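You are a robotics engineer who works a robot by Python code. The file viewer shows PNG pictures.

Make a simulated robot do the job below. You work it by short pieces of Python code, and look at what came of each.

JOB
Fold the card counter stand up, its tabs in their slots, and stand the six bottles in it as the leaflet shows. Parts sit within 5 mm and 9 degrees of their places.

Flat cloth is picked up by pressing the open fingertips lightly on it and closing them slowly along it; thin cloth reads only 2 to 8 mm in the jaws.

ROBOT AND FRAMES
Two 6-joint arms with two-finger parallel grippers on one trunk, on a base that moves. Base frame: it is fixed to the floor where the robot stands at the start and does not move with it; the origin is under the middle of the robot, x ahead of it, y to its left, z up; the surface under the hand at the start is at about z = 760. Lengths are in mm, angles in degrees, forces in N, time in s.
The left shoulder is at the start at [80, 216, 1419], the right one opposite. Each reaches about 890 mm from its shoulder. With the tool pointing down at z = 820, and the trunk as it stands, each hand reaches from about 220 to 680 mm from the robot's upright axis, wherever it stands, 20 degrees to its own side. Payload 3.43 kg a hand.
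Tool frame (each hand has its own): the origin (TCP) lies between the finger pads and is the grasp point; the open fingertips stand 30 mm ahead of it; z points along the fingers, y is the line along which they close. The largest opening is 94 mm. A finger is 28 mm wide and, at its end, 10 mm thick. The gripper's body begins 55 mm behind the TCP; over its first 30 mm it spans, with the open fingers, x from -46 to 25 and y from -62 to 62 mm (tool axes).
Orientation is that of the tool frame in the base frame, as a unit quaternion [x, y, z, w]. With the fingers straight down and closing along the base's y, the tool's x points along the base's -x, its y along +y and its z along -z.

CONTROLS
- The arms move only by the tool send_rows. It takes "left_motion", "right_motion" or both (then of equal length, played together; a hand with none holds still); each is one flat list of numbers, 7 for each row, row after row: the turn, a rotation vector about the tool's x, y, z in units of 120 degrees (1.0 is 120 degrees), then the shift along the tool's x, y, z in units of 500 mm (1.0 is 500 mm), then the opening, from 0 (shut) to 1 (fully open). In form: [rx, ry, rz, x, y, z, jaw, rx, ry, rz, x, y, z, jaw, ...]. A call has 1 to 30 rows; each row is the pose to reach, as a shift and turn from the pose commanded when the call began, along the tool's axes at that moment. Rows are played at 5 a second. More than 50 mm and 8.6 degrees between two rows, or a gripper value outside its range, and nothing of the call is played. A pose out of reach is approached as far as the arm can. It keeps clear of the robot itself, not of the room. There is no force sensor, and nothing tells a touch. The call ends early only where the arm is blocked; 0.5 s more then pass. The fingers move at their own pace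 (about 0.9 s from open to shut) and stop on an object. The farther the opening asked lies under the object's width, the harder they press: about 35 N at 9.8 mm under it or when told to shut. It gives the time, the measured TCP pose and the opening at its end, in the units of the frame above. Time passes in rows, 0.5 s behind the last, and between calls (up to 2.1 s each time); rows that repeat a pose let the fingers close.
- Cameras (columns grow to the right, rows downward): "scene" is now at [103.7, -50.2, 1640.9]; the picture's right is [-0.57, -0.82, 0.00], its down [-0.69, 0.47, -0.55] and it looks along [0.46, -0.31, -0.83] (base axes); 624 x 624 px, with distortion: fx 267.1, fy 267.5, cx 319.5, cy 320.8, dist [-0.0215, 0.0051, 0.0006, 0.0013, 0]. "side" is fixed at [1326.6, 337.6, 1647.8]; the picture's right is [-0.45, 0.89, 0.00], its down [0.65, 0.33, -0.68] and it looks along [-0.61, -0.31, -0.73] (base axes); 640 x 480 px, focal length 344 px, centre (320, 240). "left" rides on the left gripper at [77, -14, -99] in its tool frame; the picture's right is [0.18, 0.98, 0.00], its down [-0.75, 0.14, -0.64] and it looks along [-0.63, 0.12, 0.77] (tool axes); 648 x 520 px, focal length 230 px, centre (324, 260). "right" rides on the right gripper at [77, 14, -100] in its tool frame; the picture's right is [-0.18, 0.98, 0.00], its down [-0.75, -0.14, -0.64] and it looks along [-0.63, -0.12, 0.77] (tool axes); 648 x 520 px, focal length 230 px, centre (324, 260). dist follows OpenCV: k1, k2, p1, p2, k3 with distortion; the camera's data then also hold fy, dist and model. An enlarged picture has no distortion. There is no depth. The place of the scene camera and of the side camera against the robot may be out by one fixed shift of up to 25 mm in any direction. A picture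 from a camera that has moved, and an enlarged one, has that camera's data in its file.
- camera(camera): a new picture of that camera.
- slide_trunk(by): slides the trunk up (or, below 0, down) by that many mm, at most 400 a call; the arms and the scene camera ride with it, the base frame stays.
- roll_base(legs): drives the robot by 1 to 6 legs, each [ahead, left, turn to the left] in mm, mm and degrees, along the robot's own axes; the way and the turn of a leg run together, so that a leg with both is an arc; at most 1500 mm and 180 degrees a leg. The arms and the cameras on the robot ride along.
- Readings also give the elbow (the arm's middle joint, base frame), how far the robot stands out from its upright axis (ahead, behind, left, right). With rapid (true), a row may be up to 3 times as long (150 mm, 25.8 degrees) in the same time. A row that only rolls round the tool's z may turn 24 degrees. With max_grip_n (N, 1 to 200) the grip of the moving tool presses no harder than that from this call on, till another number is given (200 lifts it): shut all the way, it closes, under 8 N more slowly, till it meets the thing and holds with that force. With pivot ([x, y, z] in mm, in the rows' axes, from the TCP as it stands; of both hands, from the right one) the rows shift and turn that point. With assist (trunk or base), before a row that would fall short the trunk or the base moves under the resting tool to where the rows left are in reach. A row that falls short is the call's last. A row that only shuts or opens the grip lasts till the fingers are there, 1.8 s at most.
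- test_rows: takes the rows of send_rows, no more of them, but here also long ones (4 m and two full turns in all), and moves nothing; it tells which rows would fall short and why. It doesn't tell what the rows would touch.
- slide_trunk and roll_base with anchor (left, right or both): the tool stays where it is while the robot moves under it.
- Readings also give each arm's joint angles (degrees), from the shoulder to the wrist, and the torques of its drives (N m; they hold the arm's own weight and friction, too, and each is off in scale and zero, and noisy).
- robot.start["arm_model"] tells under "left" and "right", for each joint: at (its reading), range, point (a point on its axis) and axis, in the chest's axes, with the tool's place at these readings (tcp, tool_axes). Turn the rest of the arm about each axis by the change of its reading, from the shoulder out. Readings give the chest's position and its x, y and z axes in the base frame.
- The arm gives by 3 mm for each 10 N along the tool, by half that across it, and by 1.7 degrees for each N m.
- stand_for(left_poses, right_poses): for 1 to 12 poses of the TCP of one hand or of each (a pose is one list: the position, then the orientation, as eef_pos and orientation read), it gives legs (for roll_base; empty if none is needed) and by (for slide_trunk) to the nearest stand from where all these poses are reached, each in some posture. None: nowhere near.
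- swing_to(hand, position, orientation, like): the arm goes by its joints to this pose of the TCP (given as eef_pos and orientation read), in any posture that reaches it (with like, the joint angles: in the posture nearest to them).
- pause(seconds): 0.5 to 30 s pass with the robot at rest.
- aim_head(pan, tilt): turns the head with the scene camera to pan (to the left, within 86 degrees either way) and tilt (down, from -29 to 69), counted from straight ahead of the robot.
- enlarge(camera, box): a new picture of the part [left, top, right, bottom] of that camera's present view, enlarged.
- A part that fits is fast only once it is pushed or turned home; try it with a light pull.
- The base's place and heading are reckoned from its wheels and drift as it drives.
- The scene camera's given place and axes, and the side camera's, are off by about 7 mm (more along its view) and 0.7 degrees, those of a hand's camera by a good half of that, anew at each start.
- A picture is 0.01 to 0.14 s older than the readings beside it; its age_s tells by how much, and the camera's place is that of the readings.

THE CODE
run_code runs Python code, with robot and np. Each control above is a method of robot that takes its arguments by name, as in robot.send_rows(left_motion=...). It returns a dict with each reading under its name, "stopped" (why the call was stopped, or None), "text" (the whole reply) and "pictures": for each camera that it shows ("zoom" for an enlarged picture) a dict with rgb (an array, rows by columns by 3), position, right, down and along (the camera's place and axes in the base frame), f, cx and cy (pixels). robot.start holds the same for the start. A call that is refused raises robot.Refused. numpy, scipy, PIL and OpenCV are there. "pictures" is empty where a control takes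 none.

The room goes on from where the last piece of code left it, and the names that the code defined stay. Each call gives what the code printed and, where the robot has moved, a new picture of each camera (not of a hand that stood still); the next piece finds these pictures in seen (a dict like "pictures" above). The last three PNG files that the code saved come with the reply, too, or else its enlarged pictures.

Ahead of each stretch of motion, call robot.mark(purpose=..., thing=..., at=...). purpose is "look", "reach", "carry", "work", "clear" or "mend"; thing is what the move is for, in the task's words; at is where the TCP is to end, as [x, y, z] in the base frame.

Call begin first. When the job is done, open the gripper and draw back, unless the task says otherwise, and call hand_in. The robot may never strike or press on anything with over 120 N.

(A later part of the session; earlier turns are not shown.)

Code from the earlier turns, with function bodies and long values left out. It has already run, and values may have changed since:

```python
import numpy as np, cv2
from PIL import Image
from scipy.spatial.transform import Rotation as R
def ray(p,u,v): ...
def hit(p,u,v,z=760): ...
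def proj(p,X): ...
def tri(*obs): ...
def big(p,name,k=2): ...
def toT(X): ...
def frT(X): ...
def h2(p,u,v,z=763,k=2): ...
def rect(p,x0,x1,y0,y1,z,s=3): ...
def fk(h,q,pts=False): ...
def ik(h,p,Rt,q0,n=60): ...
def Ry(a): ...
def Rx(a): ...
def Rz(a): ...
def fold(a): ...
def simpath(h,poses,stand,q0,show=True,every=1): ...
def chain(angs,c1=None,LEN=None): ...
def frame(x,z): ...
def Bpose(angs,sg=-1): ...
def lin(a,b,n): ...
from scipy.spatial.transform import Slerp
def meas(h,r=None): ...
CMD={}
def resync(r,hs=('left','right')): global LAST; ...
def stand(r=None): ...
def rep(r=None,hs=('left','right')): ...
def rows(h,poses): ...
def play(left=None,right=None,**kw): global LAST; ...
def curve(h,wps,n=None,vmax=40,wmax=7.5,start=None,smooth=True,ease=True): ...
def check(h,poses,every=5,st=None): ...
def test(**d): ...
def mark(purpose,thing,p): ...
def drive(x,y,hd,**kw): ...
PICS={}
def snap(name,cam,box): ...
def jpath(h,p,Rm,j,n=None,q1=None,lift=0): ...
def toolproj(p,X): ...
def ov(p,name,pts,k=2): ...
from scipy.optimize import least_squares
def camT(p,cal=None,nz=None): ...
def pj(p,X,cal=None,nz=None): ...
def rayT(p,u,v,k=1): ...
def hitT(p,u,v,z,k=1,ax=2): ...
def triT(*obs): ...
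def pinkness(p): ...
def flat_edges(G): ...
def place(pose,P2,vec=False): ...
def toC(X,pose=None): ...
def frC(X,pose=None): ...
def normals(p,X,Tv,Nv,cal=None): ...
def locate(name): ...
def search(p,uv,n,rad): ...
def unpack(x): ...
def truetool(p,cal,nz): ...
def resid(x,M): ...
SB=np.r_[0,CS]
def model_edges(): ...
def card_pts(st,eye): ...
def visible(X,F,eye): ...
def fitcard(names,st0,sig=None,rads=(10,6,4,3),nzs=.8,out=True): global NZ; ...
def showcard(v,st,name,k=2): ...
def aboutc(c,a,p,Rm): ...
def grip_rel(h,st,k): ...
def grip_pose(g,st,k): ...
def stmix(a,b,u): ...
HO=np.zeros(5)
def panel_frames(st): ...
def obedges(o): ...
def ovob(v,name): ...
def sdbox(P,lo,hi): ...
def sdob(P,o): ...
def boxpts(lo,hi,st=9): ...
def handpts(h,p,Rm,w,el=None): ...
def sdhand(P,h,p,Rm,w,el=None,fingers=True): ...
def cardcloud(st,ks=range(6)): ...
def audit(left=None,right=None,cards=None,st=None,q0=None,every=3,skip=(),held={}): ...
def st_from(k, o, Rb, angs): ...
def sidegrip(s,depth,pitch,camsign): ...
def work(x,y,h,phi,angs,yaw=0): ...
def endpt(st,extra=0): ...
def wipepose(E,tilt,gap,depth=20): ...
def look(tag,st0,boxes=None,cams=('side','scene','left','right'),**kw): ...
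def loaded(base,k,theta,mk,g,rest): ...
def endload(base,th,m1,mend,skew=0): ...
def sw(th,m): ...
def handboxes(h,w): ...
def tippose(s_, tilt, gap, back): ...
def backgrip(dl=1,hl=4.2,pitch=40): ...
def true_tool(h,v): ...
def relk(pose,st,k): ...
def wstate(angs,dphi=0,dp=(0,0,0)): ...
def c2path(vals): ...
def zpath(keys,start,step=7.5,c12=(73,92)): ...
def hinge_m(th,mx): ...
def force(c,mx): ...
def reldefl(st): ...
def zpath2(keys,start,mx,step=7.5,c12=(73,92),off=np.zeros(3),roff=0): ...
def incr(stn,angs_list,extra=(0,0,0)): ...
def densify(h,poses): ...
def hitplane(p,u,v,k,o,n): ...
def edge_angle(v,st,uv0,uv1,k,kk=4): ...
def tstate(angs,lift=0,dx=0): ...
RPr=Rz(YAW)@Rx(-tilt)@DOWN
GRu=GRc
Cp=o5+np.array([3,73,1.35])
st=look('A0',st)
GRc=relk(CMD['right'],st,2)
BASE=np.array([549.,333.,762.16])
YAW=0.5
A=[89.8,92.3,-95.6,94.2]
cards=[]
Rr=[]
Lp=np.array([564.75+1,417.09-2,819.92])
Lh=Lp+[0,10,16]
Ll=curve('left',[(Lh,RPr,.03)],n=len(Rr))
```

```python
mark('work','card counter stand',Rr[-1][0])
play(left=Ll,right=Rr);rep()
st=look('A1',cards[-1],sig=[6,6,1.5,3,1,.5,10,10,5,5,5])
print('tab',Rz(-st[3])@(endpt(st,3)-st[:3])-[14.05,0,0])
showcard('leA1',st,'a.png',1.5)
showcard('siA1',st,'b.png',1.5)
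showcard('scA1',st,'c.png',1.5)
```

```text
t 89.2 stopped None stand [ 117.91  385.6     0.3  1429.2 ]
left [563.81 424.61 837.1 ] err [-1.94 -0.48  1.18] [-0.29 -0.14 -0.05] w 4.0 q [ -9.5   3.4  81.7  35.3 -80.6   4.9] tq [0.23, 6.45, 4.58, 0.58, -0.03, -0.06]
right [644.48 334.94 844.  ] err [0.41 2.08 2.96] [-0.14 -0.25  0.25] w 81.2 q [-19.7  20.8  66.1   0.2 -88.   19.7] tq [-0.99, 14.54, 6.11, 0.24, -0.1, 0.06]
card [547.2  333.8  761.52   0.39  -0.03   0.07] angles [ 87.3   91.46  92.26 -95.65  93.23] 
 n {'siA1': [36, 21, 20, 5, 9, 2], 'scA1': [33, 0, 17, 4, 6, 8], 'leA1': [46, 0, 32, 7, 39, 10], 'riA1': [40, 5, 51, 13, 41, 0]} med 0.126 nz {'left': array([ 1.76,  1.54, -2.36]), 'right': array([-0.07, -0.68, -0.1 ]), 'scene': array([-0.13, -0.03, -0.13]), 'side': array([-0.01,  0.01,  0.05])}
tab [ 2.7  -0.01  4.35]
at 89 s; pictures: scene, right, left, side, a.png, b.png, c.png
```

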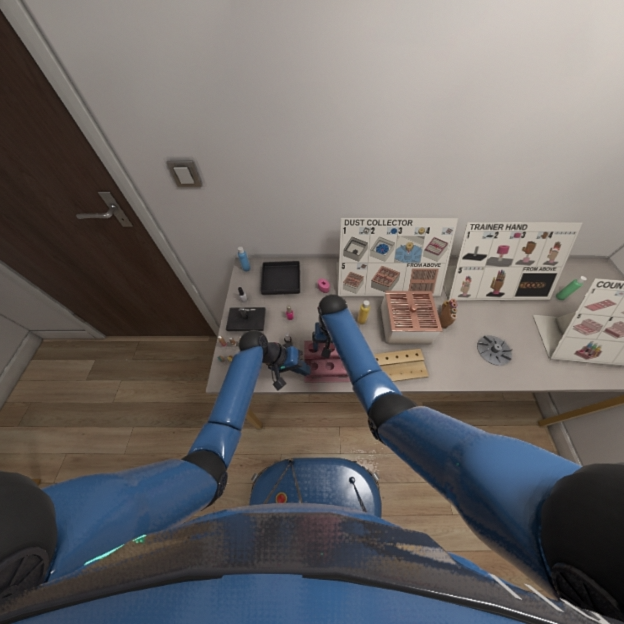

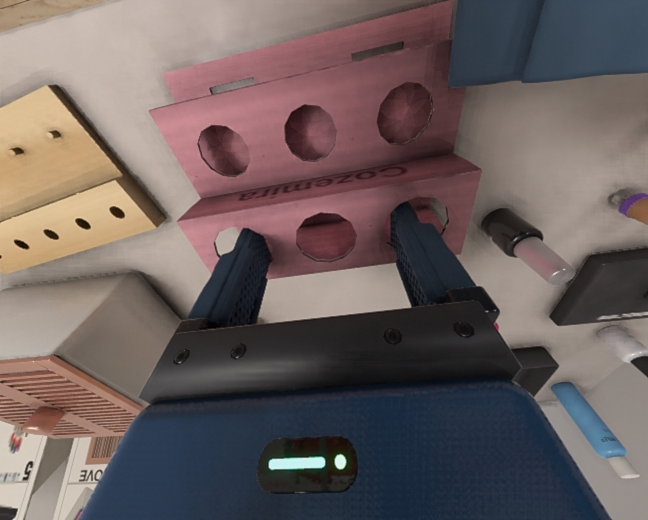

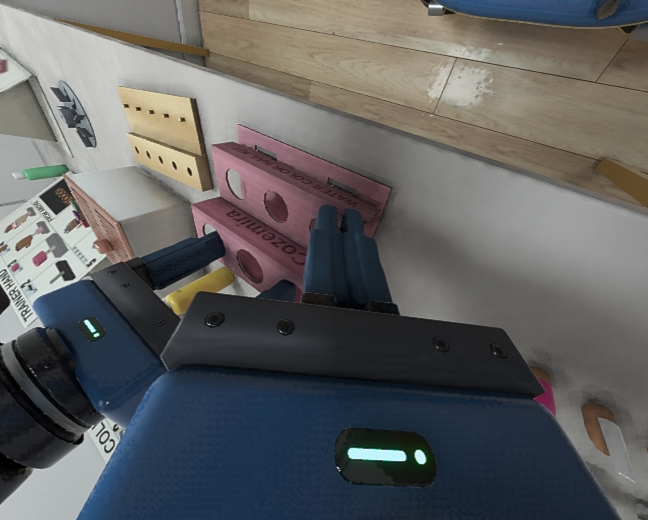

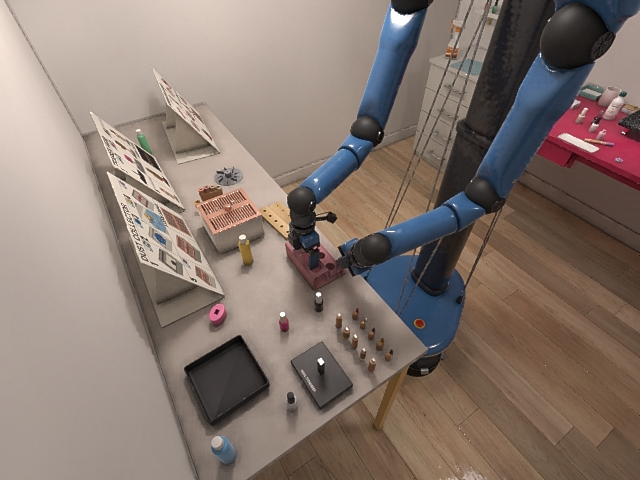

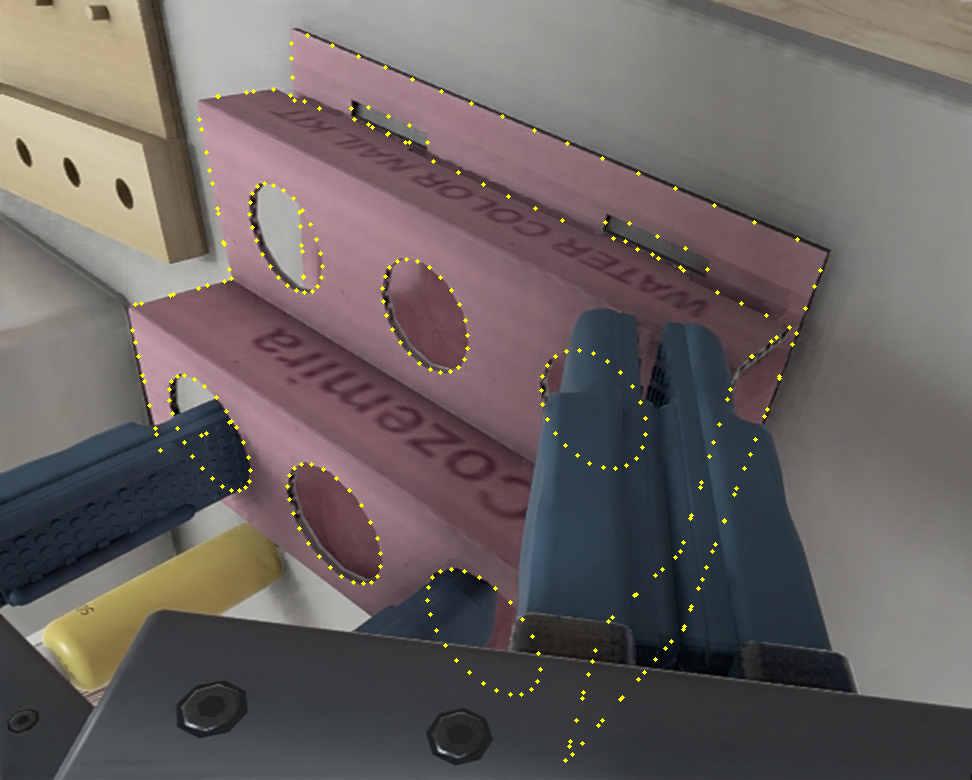

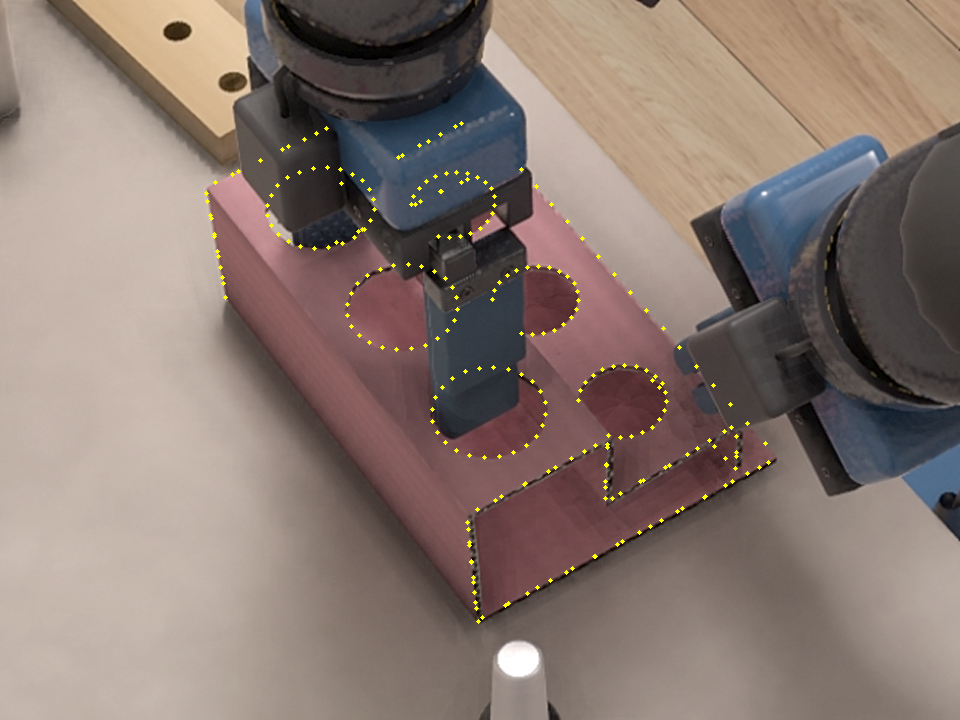

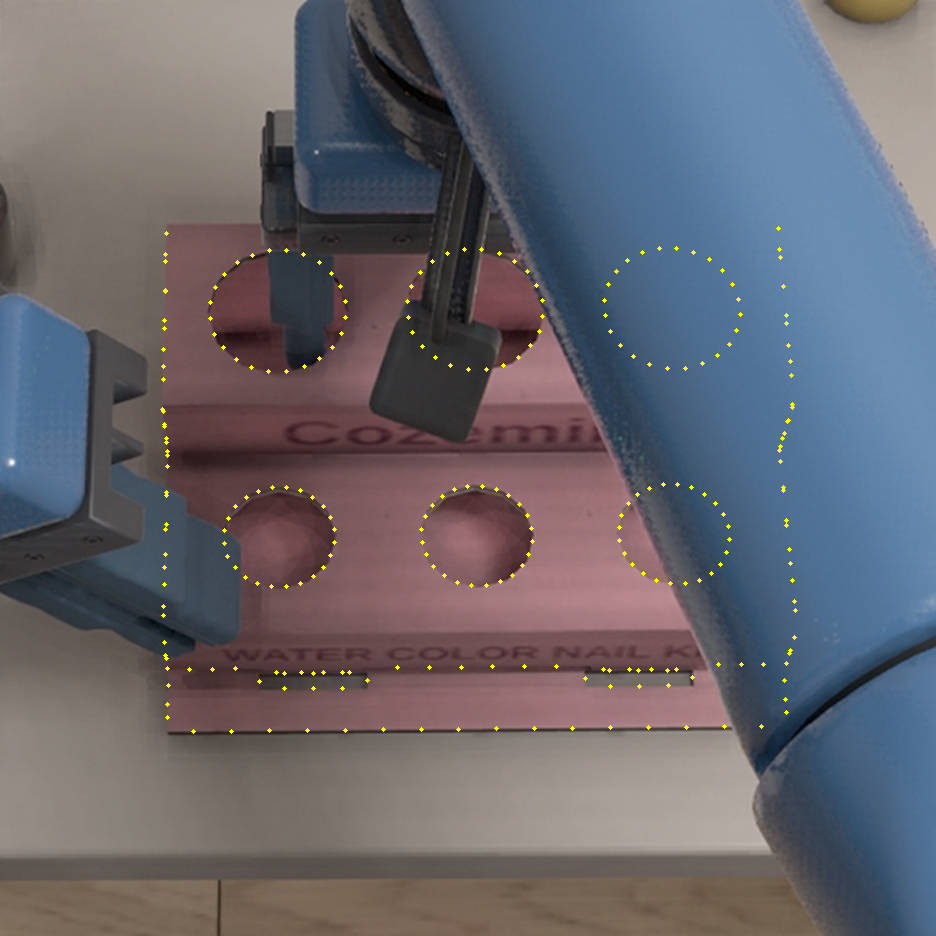

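```python
snap('leZ1','left',[235,125,343,212]);snap('leZ2','left',[300,160,400,240])
def tabov(name,st,fn,k=1.5):
    p=PICS[name];im=cv2.resize(p['rgb'],None,fx=k,fy=k,interpolation=cv2.INTER_CUBIC);im=np.clip(255*(im/255.)**.6,0,255).astype('u1')
    F=panel_frames(st);o,Rb=F[0];o5,R5=F[5];nz=NZ.get(p['cam'][:2]+TAG)
    def dot(X,c):
        for uv in pj(p,np.array(X),None,nz): cv2.circle(im,tuple(int(round((x+.5)*k-.5)) for x in np.clip(uv,-1e4,1e4)),2,c,-1)
    for y0 in (-44.8,44.8):
        dot([o+Rb@[14.05+a*2.25,y0+b*14.75,1.35] for a in(-1,1) for b in(-1,1)],(0,255,255))
        dot([o5+R5@[24.2+a,y0+b*14,-1.35] for a in(0,3) for b in(-1,1)],(255,255,0))
    Image.fromarray(im).save(fn)
TAG='A1'
tabov('leZ1',st,'a.png');tabov('leZ2',st,'b.png')
u=pj(PICS['scA1'],np.array([[562,333,765.]]));p=dict(robot.camera(camera='scene')['pictures']['scene']);p['cam']='scene';u=pj(p,np.array([[562,333,765.]]))[0];print(u)
snap('scZ','scene',[int(u[0]-28),int(u[1]-28),int(u[0]+28),int(u[1]+28)]);tabov('scZ',st,'c.png')
```

```text
[329.47 377.07]
at 89 s; pictures: a.png, b.png, c.png
```

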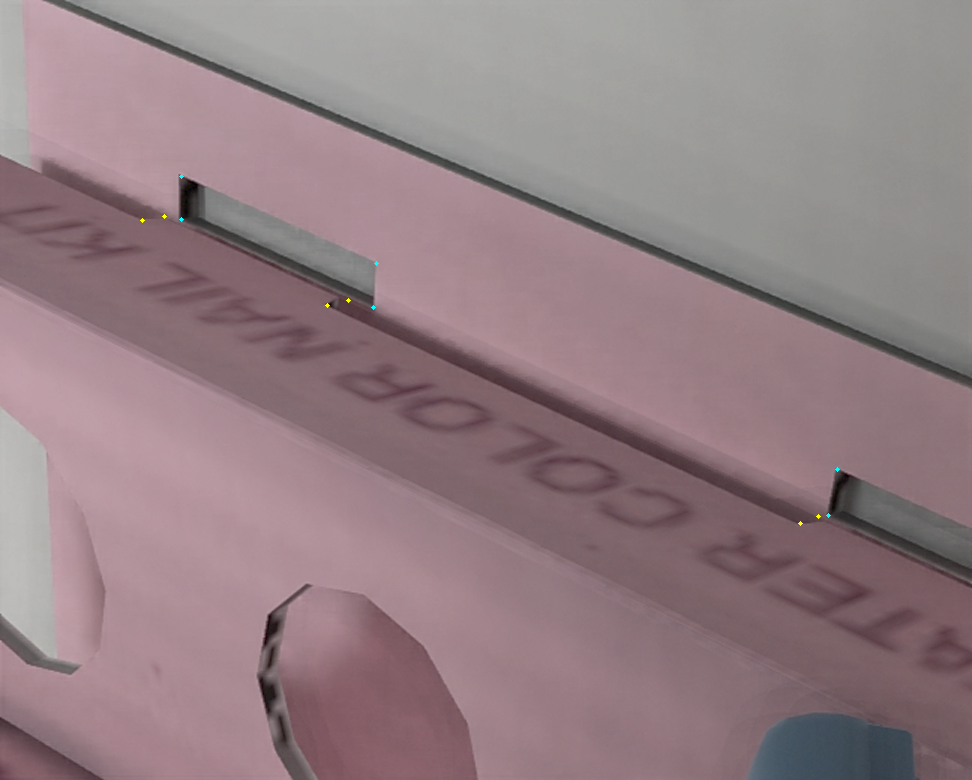

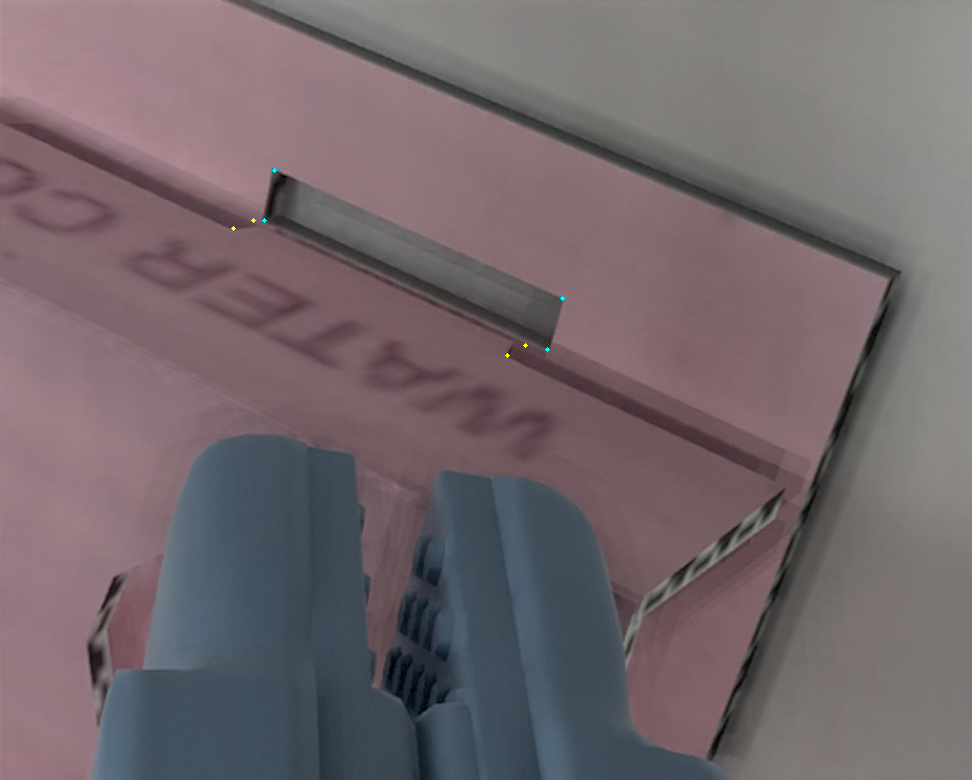

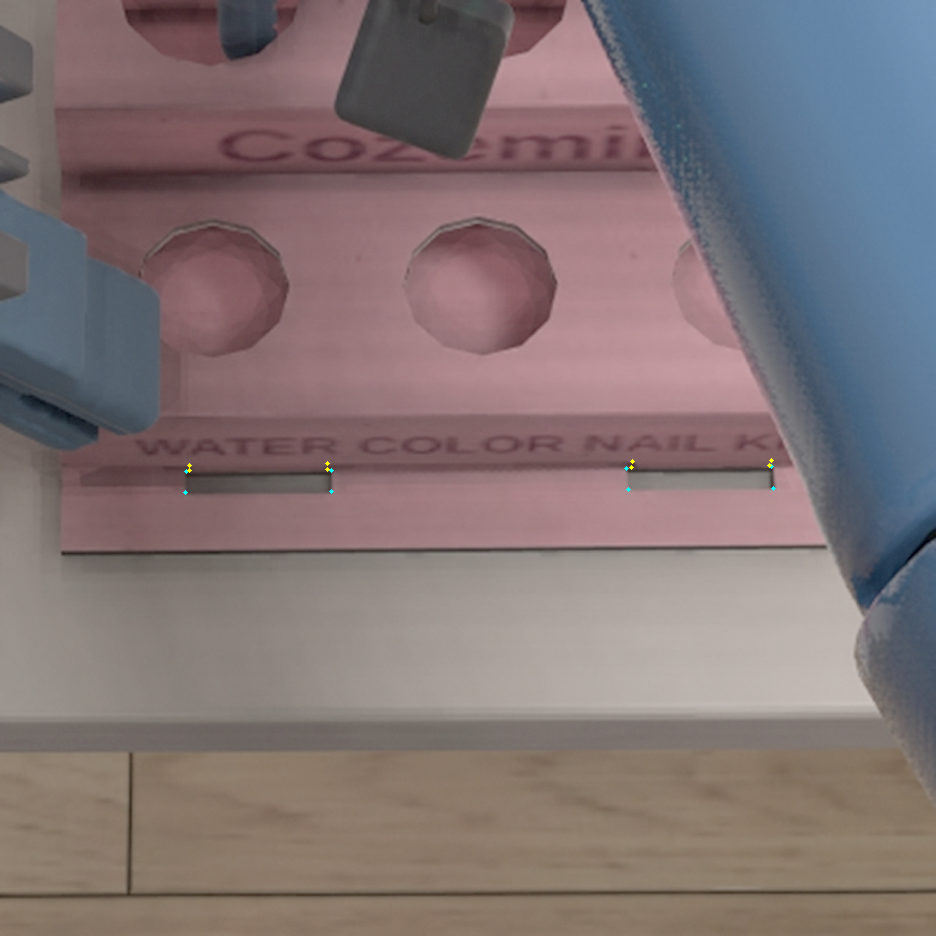

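```python
def tabrel(s): return Rz(-s[3])@(endpt(s,3)-s[:3])-[14.05,0,0]
def solve12(s,x,z):
    def f(a):
        t=s.copy();t[6:8]=a;r=tabrel(t);return [r[0]-x,r[2]-z]
    t=s.copy();t[6:8]=least_squares(f,s[6:8]).x;return t
GRc=relk(CMD['right'],st,2)
s1=solve12(st,0,2.4);print(s1)
p1,R1=grip_pose(GRc,s1,2);print(p1-CMD['right'][0],np.degrees(R.from_matrix(CMD['right'][1].T@R1).as_rotvec()))
p0,R0=CMD['right']
dn=np.array([0,0,-2.])
Rr=[(p0+dn+(p1-p0)*.15,R0,0.)]+[(p0+dn+(p1-p0)*u,Slerp([0,1],R.from_matrix([R0,R1]))(u).as_matrix(),0.) for u in(.6,1.)]
mark('work','card counter stand',Rr[-1][0])
play(right=Rr);rep()
st=look('A2',s1,sig=[6,6,1.5,3,1,.5,10,10,5,5,5]);TAG='A2'
print('tab',tabrel(st))
snap('leZ1','left',[235,125,343,212]);snap('leZ2','left',[300,160,400,240]);snap('scZ','scene',[301,349,357,405])
tabov('leZ1',st,'a.png');tabov('leZ2',st,'b.png');tabov('scZ',st,'c.png')
```

```text
[547.2  333.8  761.52   0.39  -0.03   0.07  90.89  88.94  92.26 -95.65  93.23]
[-4.13 -0.03 -0.46] [-0.01 -1.08 -0.  ]
t 90.1 stopped None stand [ 117.97  386.68    0.3  1428.9 ]
left [563.26 424.75 837.2 ] err [-2.49 -0.34  1.28] [-0.29 -0.14 -0.05] w 4.0 q [ -9.5   3.4  81.8  35.3 -80.6   4.9] tq [-0.27, 6.97, 4.35, 0.58, -0.07, -0.03]
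right [639.75 335.87 842.8 ] err [-0.19  3.04  4.22] [-0.29 -0.39  0.25] w 81.2 q [-20.2  19.4  68.1  -0.2 -87.5  20.3] tq [-0.52, 12.01, 5.53, 0.39, -0.05, 0.04]
card [546.41 334.89 761.3    0.3   -0.07   0.07] angles [ 90.4   89.67  92.29 -95.68  93.85] 
 n {'siA2': [36, 21, 27, 5, 10, 1], 'scA2': [22, 0, 16, 4, 11, 4], 'leA2': [34, 0, 28, 7, 38, 5], 'riA2': [30, 5, 53, 14, 44, 0]} med 0.105 nz {'left': array([ 1.65,  1.21, -2.44]), 'right': array([ 0.7 , -0.89,  0.55]), 'scene': array([-0.13, -0.06, -0.26]), 'side': array([-0.09,  0.01,  0.02])}
tab [ 1.07 -0.    1.96]
at 90 s; pictures: scene, right, side, a.png, b.png, c.png
```

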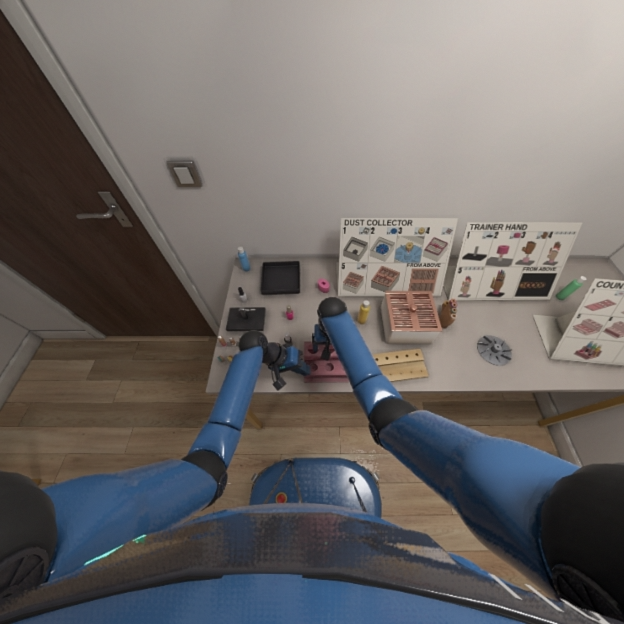

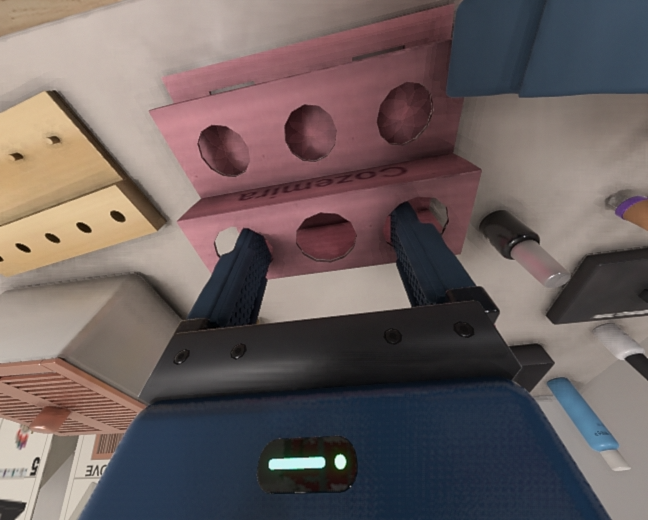

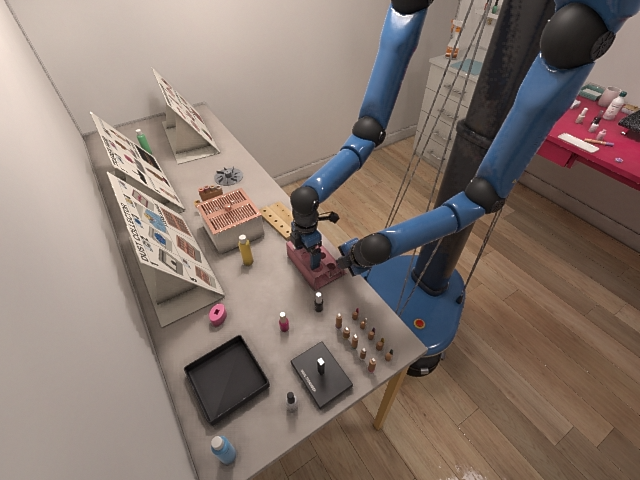

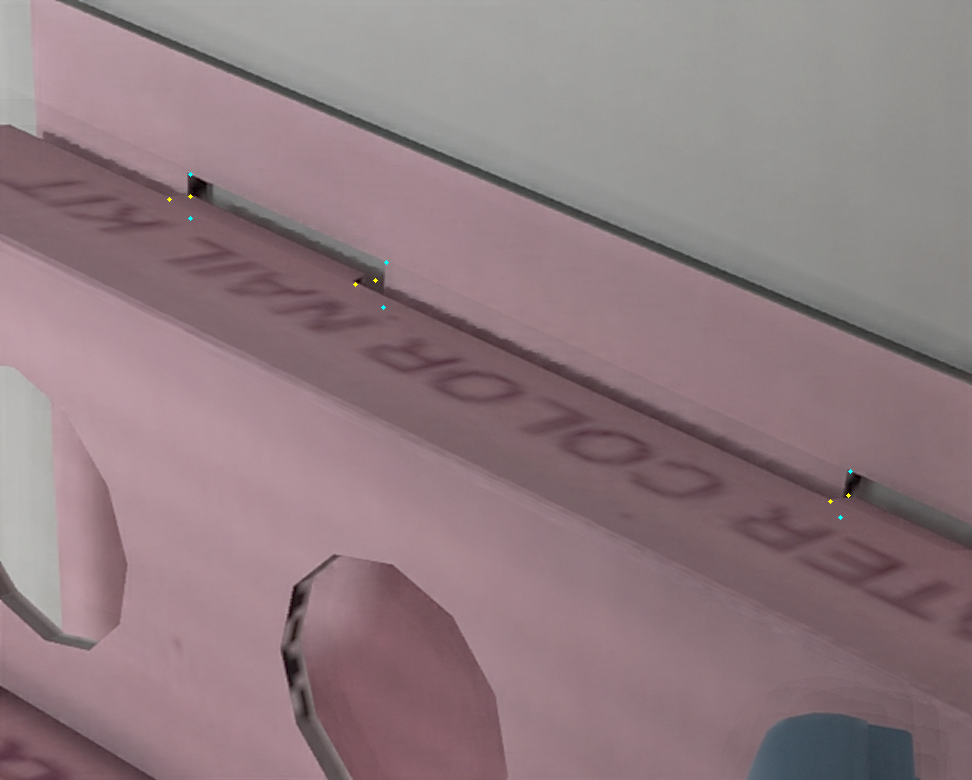

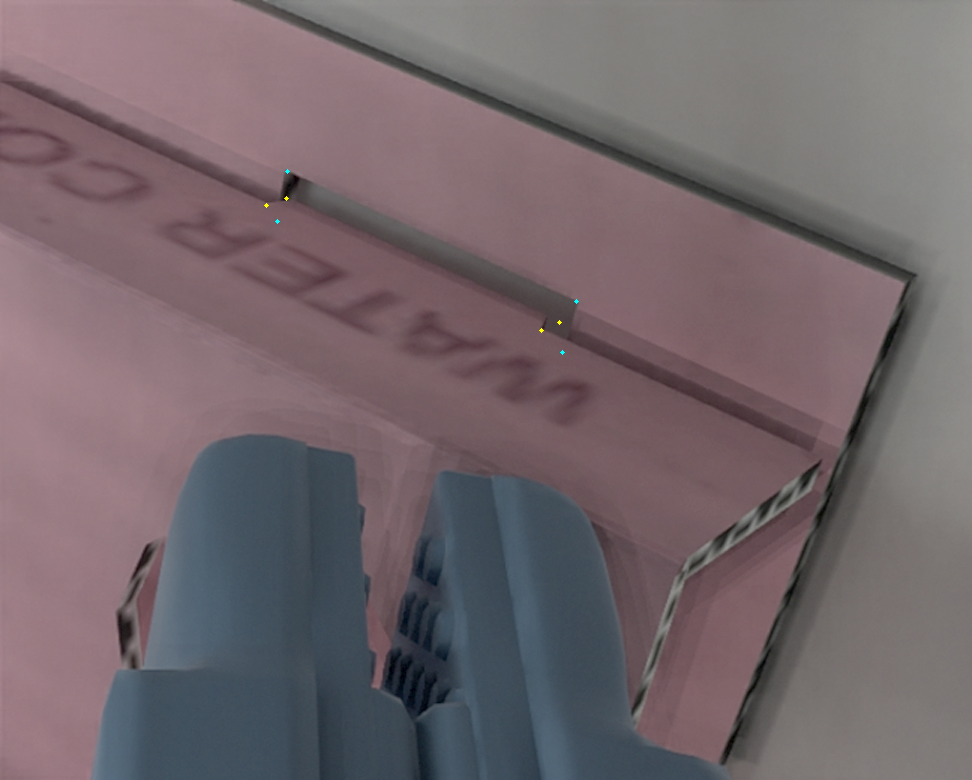

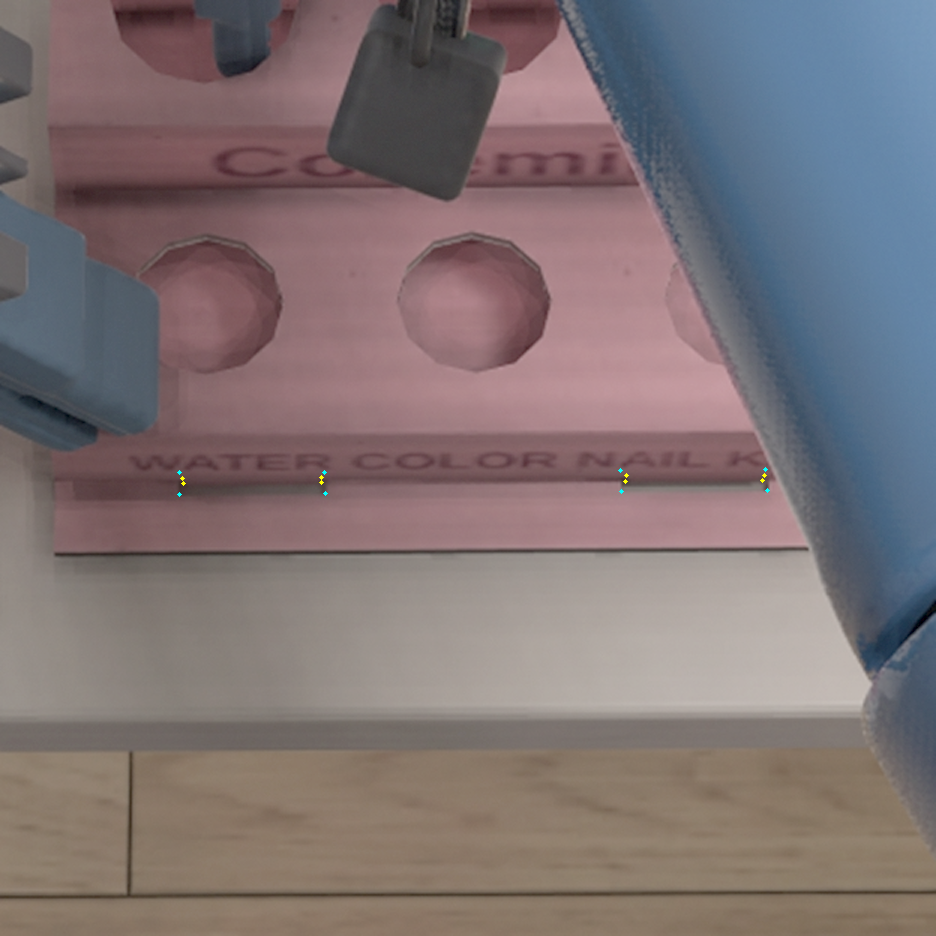

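```python
GRc=relk(CMD['right'],st,2)
s0=st.copy();s0[10]=93.5
S=[solve12(s0,-.1,1.7),solve12(s0,-.2,0.2),solve12(s0,-.2,-1.2)]
for s in S:print(s[6:8],grip_pose(GRc,s,2)[0]-CMD['right'][0])
Rr=[(*grip_pose(GRc,s,2),0.) for s in S]
mark('work','card counter stand',Rr[-1][0])
play(right=Rr);rep()
st=look('A3',S[-1],sig=[6,6,1.5,3,1,.5,10,10,5,5,5]);TAG='A3'
print('tab',tabrel(st))
snap('leZ1','left',[235,125,343,212]);snap('leZ2','left',[300,160,400,240]);snap('scZ','scene',[301,349,357,405])
tabov('leZ1',st,'a.png');tabov('leZ2',st,'b.png');tabov('scZ',st,'c.png')
```

```text
[91.49 88.71] [-1.17 -0.01 -0.08]
[92.37 88.63] [-2.33 -0.01 -0.49]
[93.12 88.63] [-3.34 -0.02 -0.89]
t 91.0 stopped None stand [ 117.44  386.6     0.3  1428.9 ]
left [563.57 424.82 837.9 ] err [-2.18 -0.27  1.98] [-0.29 -0.14 -0.05] w 4.0 q [ -9.5   3.4  81.8  35.3 -80.6   4.9] tq [-0.17, 7.3, 4.8, 0.67, -0.04, -0.05]
right [638.06 336.39 843.1 ] err [1.46 3.57 5.42] [-0.29 -0.5   0.1 ] w 81.2 q [-20.6  17.9  70.1  -0.8 -86.4  20.7] tq [-0.06, 11.68, 5.27, 0.44, 0.02, -0.01]
card [546.42 334.99 761.16   0.3   -0.01   0.04] angles [ 92.89  88.87  92.19 -95.64  93.66] 
 n {'siA3': [34, 21, 22, 5, 18, 3], 'scA3': [16, 0, 13, 4, 13, 0], 'leA3': [29, 0, 29, 7, 36, 4], 'riA3': [28, 5, 50, 12, 46, 0]} med 0.103 nz {'left': array([ 1.88,  1.49, -3.54]), 'right': array([ 0.91, -0.14, -0.16]), 'scene': array([-0.18, -0.1 , -0.05]), 'side': array([-0.08, -0.02,  0.06])}
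tab [ 0.04  0.   -1.15]
at 91 s; pictures: scene, side, a.png, b.png, c.png
```

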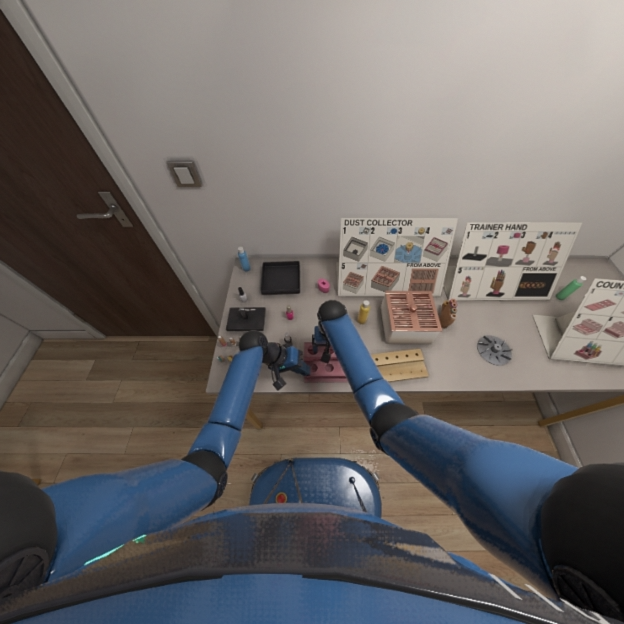

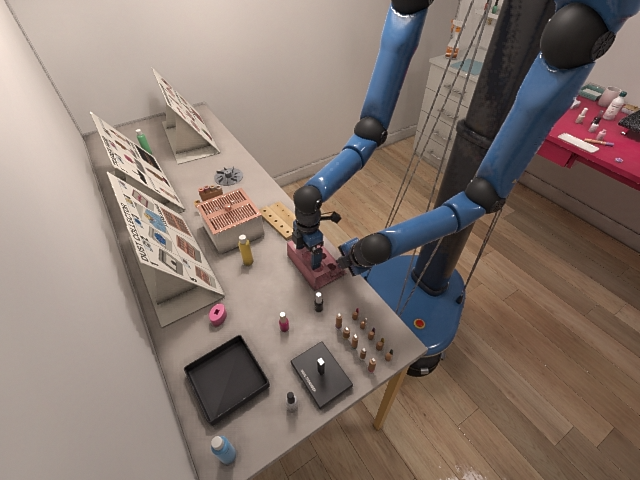

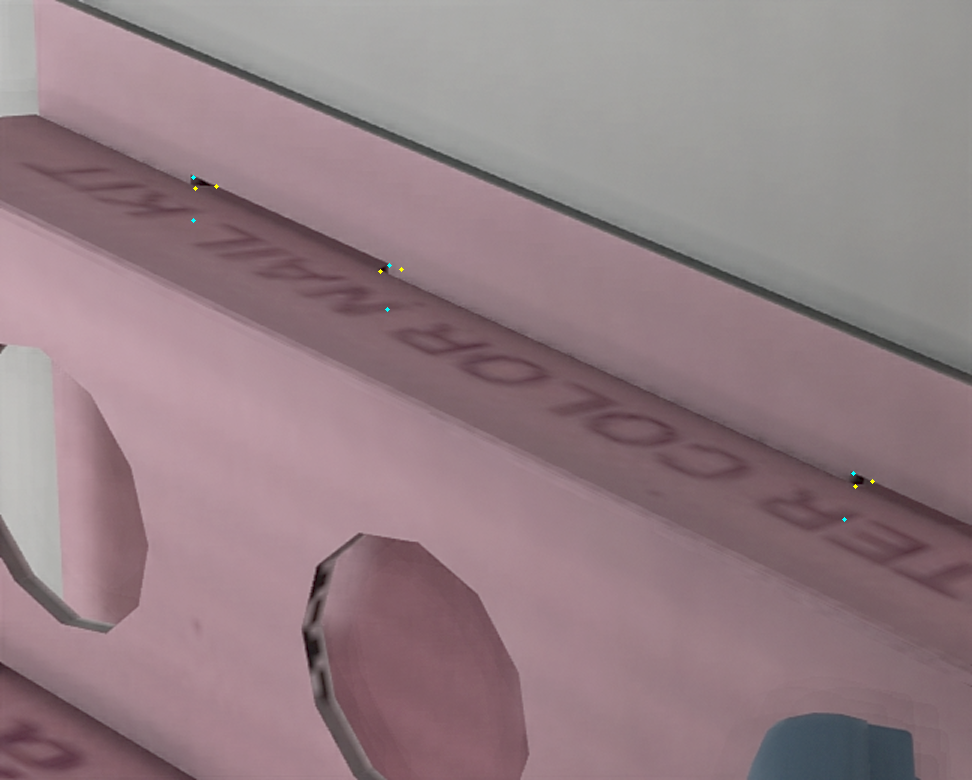

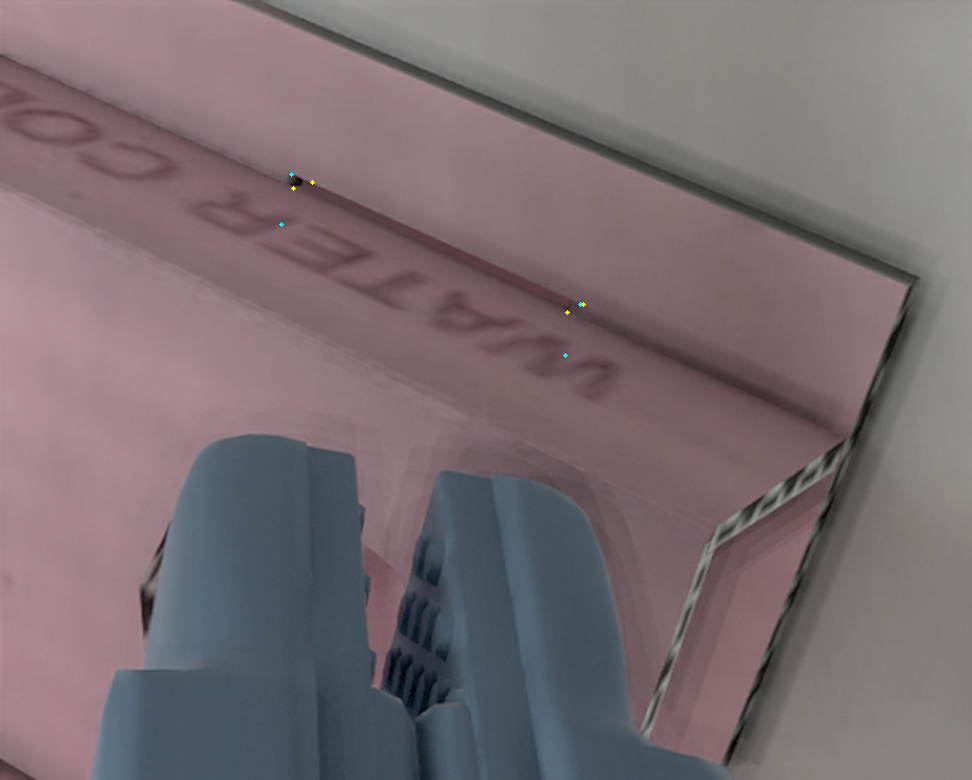

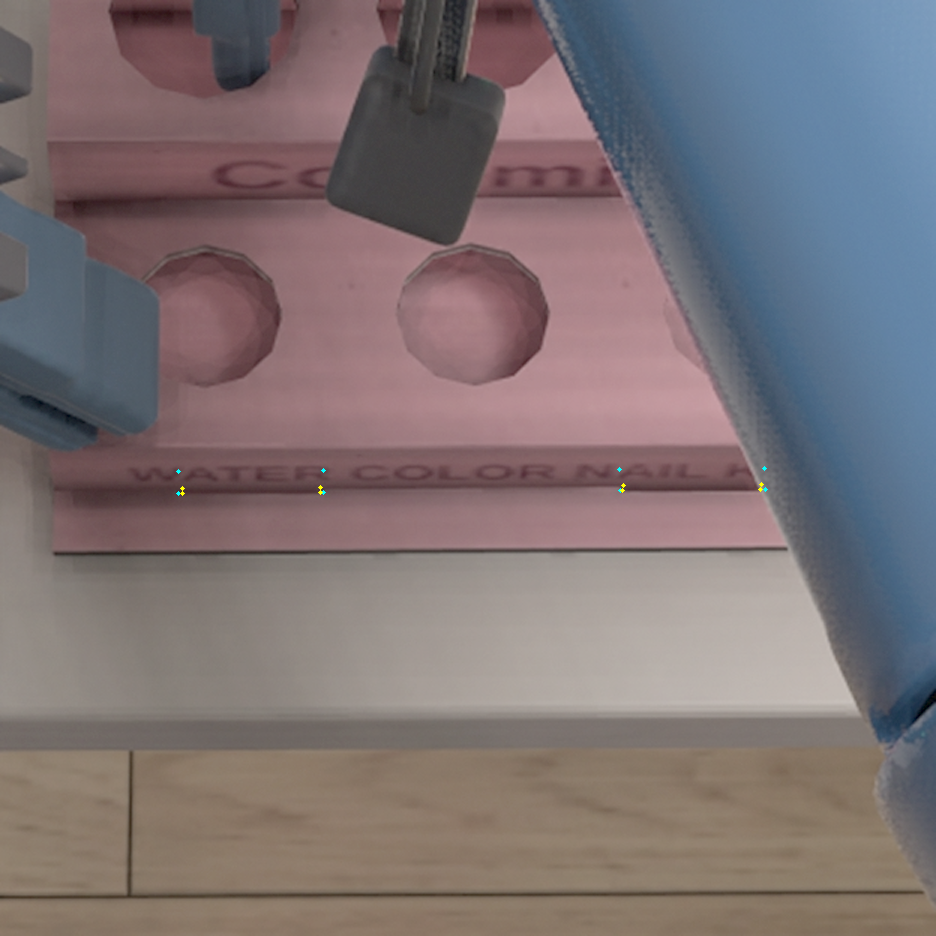

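```python
Lp=np.array([564.5,417.0,819.9])
Ll=[(Lp+[0,3,7],RPr,.03),(Lp+[0,0,1],RPr,.03),(Lp+[0,0,-3],RPr,.03),(Lp+[0,0,-5.5],RPr,.03)]
mark('work','tabs of the card counter stand',Ll[-1][0])
play(left=Ll);rep()
st=look('A4',st,sig=[6,6,1.5,3,1,.5,10,10,5,5,5]);TAG='A4'
print('tab',tabrel(st))
showcard('leA4',st,'a.png',1.5)
showcard('siA4',st,'b.png',1.5)
```

```text
t 92.0 stopped None stand [ 116.82  386.47    0.3  1428.4 ]
left [563.23 418.11 820.  ] err [-1.27  1.11  5.6 ] [-0.67 -0.13 -0.08] w 3.3 q [-10.5   4.3  77.1  35.8 -77.    3.4] tq [-0.02, 5.09, 2.79, -0.24, 0.32, -0.11]
right [638.04 336.61 843.1 ] err [1.44 3.79 5.42] [-0.26 -0.61  0.1 ] w 81.3 q [-20.6  17.9  69.9  -0.8 -86.2  20.7] tq [-0.85, 11.71, 5.82, 0.38, -0.34, 0.06]
card [546.43 335.14 761.25   0.32   0.03   0.03] angles [ 93.01  88.9   92.45 -95.63  93.5 ] 
 n {'siA4': [35, 21, 23, 5, 15, 3], 'scA4': [16, 0, 12, 1, 13, 0], 'leA4': [25, 0, 30, 7, 40, 4], 'riA4': [25, 5, 50, 11, 45, 0]} med 0.08 nz {'left': array([ 0.8 ,  0.95, -1.08]), 'right': array([ 0.73, -0.24, -0.16]), 'scene': array([-0.15, -0.1 , -0.11]), 'side': array([-0.1 , -0.01,  0.1 ])}
tab [ 0.27  0.   -1.66]
at 92 s; pictures: scene, left, side, a.png, b.png
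```

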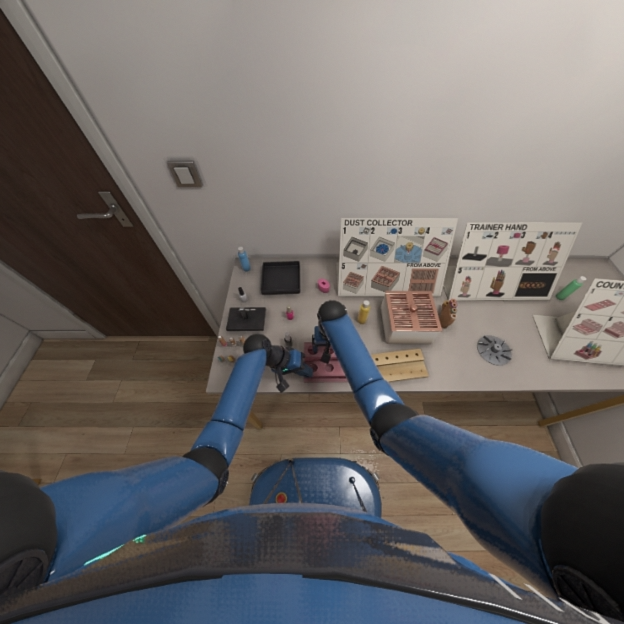

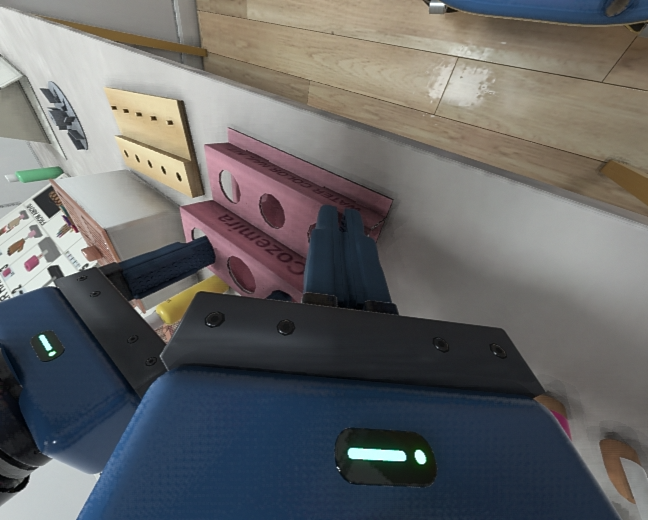

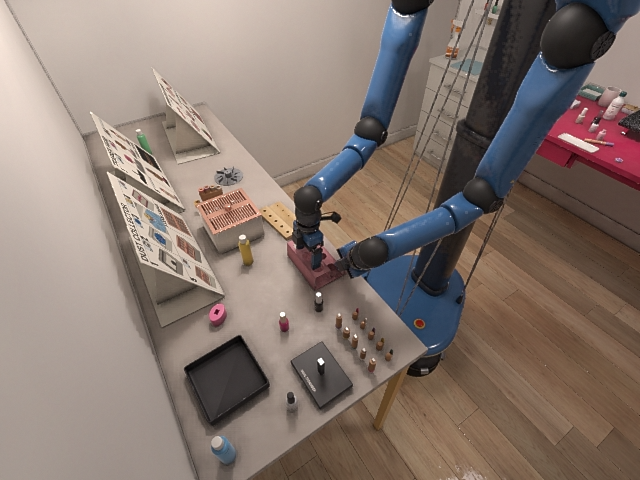

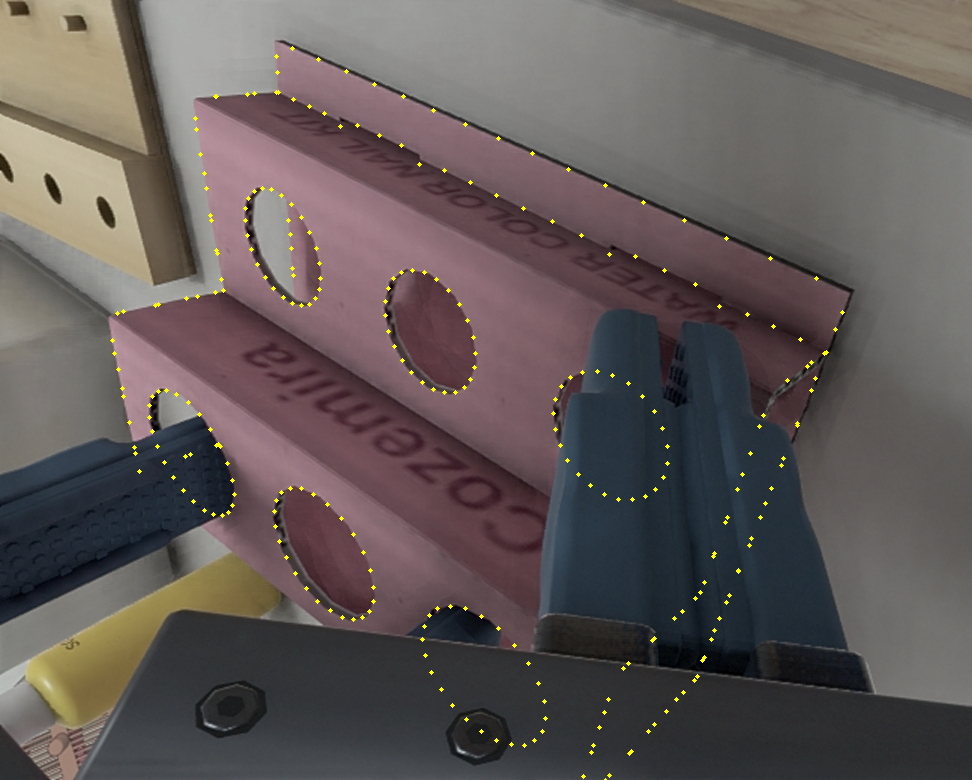

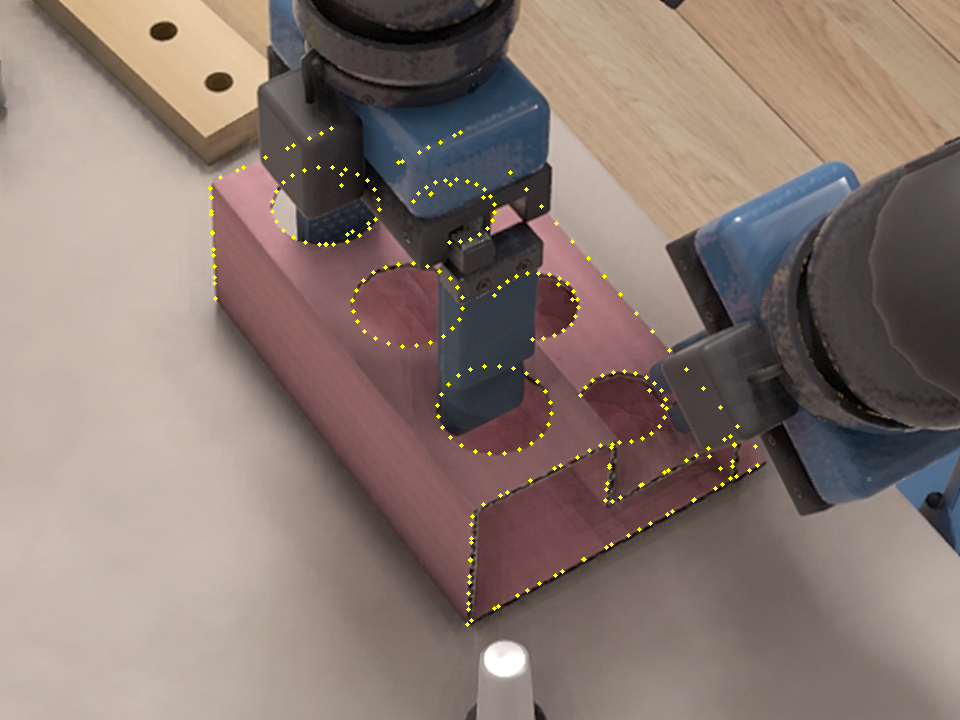

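```python
Ll=[(Lp+[0,0,-8.5],RPr,.03),(Lp+[0,0,-8.5],RPr,.03),(Lp+[0,1,2],RPr,.03),(Lp+[0,8,16],RPr,.03)]
mark('work','tabs of the card counter stand',Ll[-1][0])
GRc=relk(CMD['right'],st,2)
def tilt(s,a,lift):
    t=s.copy();t[6]-=a;t[2]+=lift;return (*grip_pose(GRc,t,2),0.)
Ll+= [Ll[-1]]*2
Rr=[(*CMD['right'],0.)]*3+[tilt(st,.5,2.),tilt(st,2,3.5),tilt(st,3.2,4)]
play(left=Ll,right=Rr);rep()
s=st.copy();s[2]+=6;s[4]=-3
st=look('A5',s,sig=[6,6,6,3,3,.5,10,10,5,5,5]);TAG='A5'
print('tab',(Rz(st[3])@Ry(-st[4])).T@(endpt(st,3)-st[:3])-[14.05,0,0])
showcard('siA5',st,'b.png',1.5)
snap('leZ2','left',[280,140,400,240]);tabov('leZ2',st,'a.png')
```

```text
t 93.6 stopped None stand [ 118.1   386.06    0.3  1429.1 ]
left [560.19 427.   836.7 ] err [-4.31  2.    0.8 ] [-0.35  0.07 -0.11] w 3.7 q [ -9.4   3.   82.1  35.3 -80.6   4.8] tq [0.08, 7.53, 4.53, 0.75, -0.06, -0.11]
right [640.94 335.64 845.2 ] err [0.02 2.8  1.89] [-0.35  0.08  0.23] w 81.3 q [-19.9  20.5  67.    0.4 -89.2  19.9] tq [0.66, 14.79, 7.69, -0.01, -0.07, -0.02]
card [546.12 334.86 770.49   0.33  -3.38   0.04] angles [ 92.99  88.76  92.44 -95.67  93.74] 
 n {'siA5': [34, 21, 21, 5, 14, 3], 'scA5': [15, 0, 18, 3, 12, 0], 'leA5': [27, 0, 31, 7, 39, 5], 'riA5': [22, 5, 50, 11, 46, 0]} med 0.069 nz {'left': array([ 0.4 ,  1.85, -1.44]), 'right': array([-0.18, -1.07,  0.05]), 'scene': array([-0.16, -0.03, -0.07]), 'side': array([0.  , 0.02, 0.05])}
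tab [ 0.21  0.   -1.31]
at 94 s; pictures: scene, right, left, side, b.png, a.png
```

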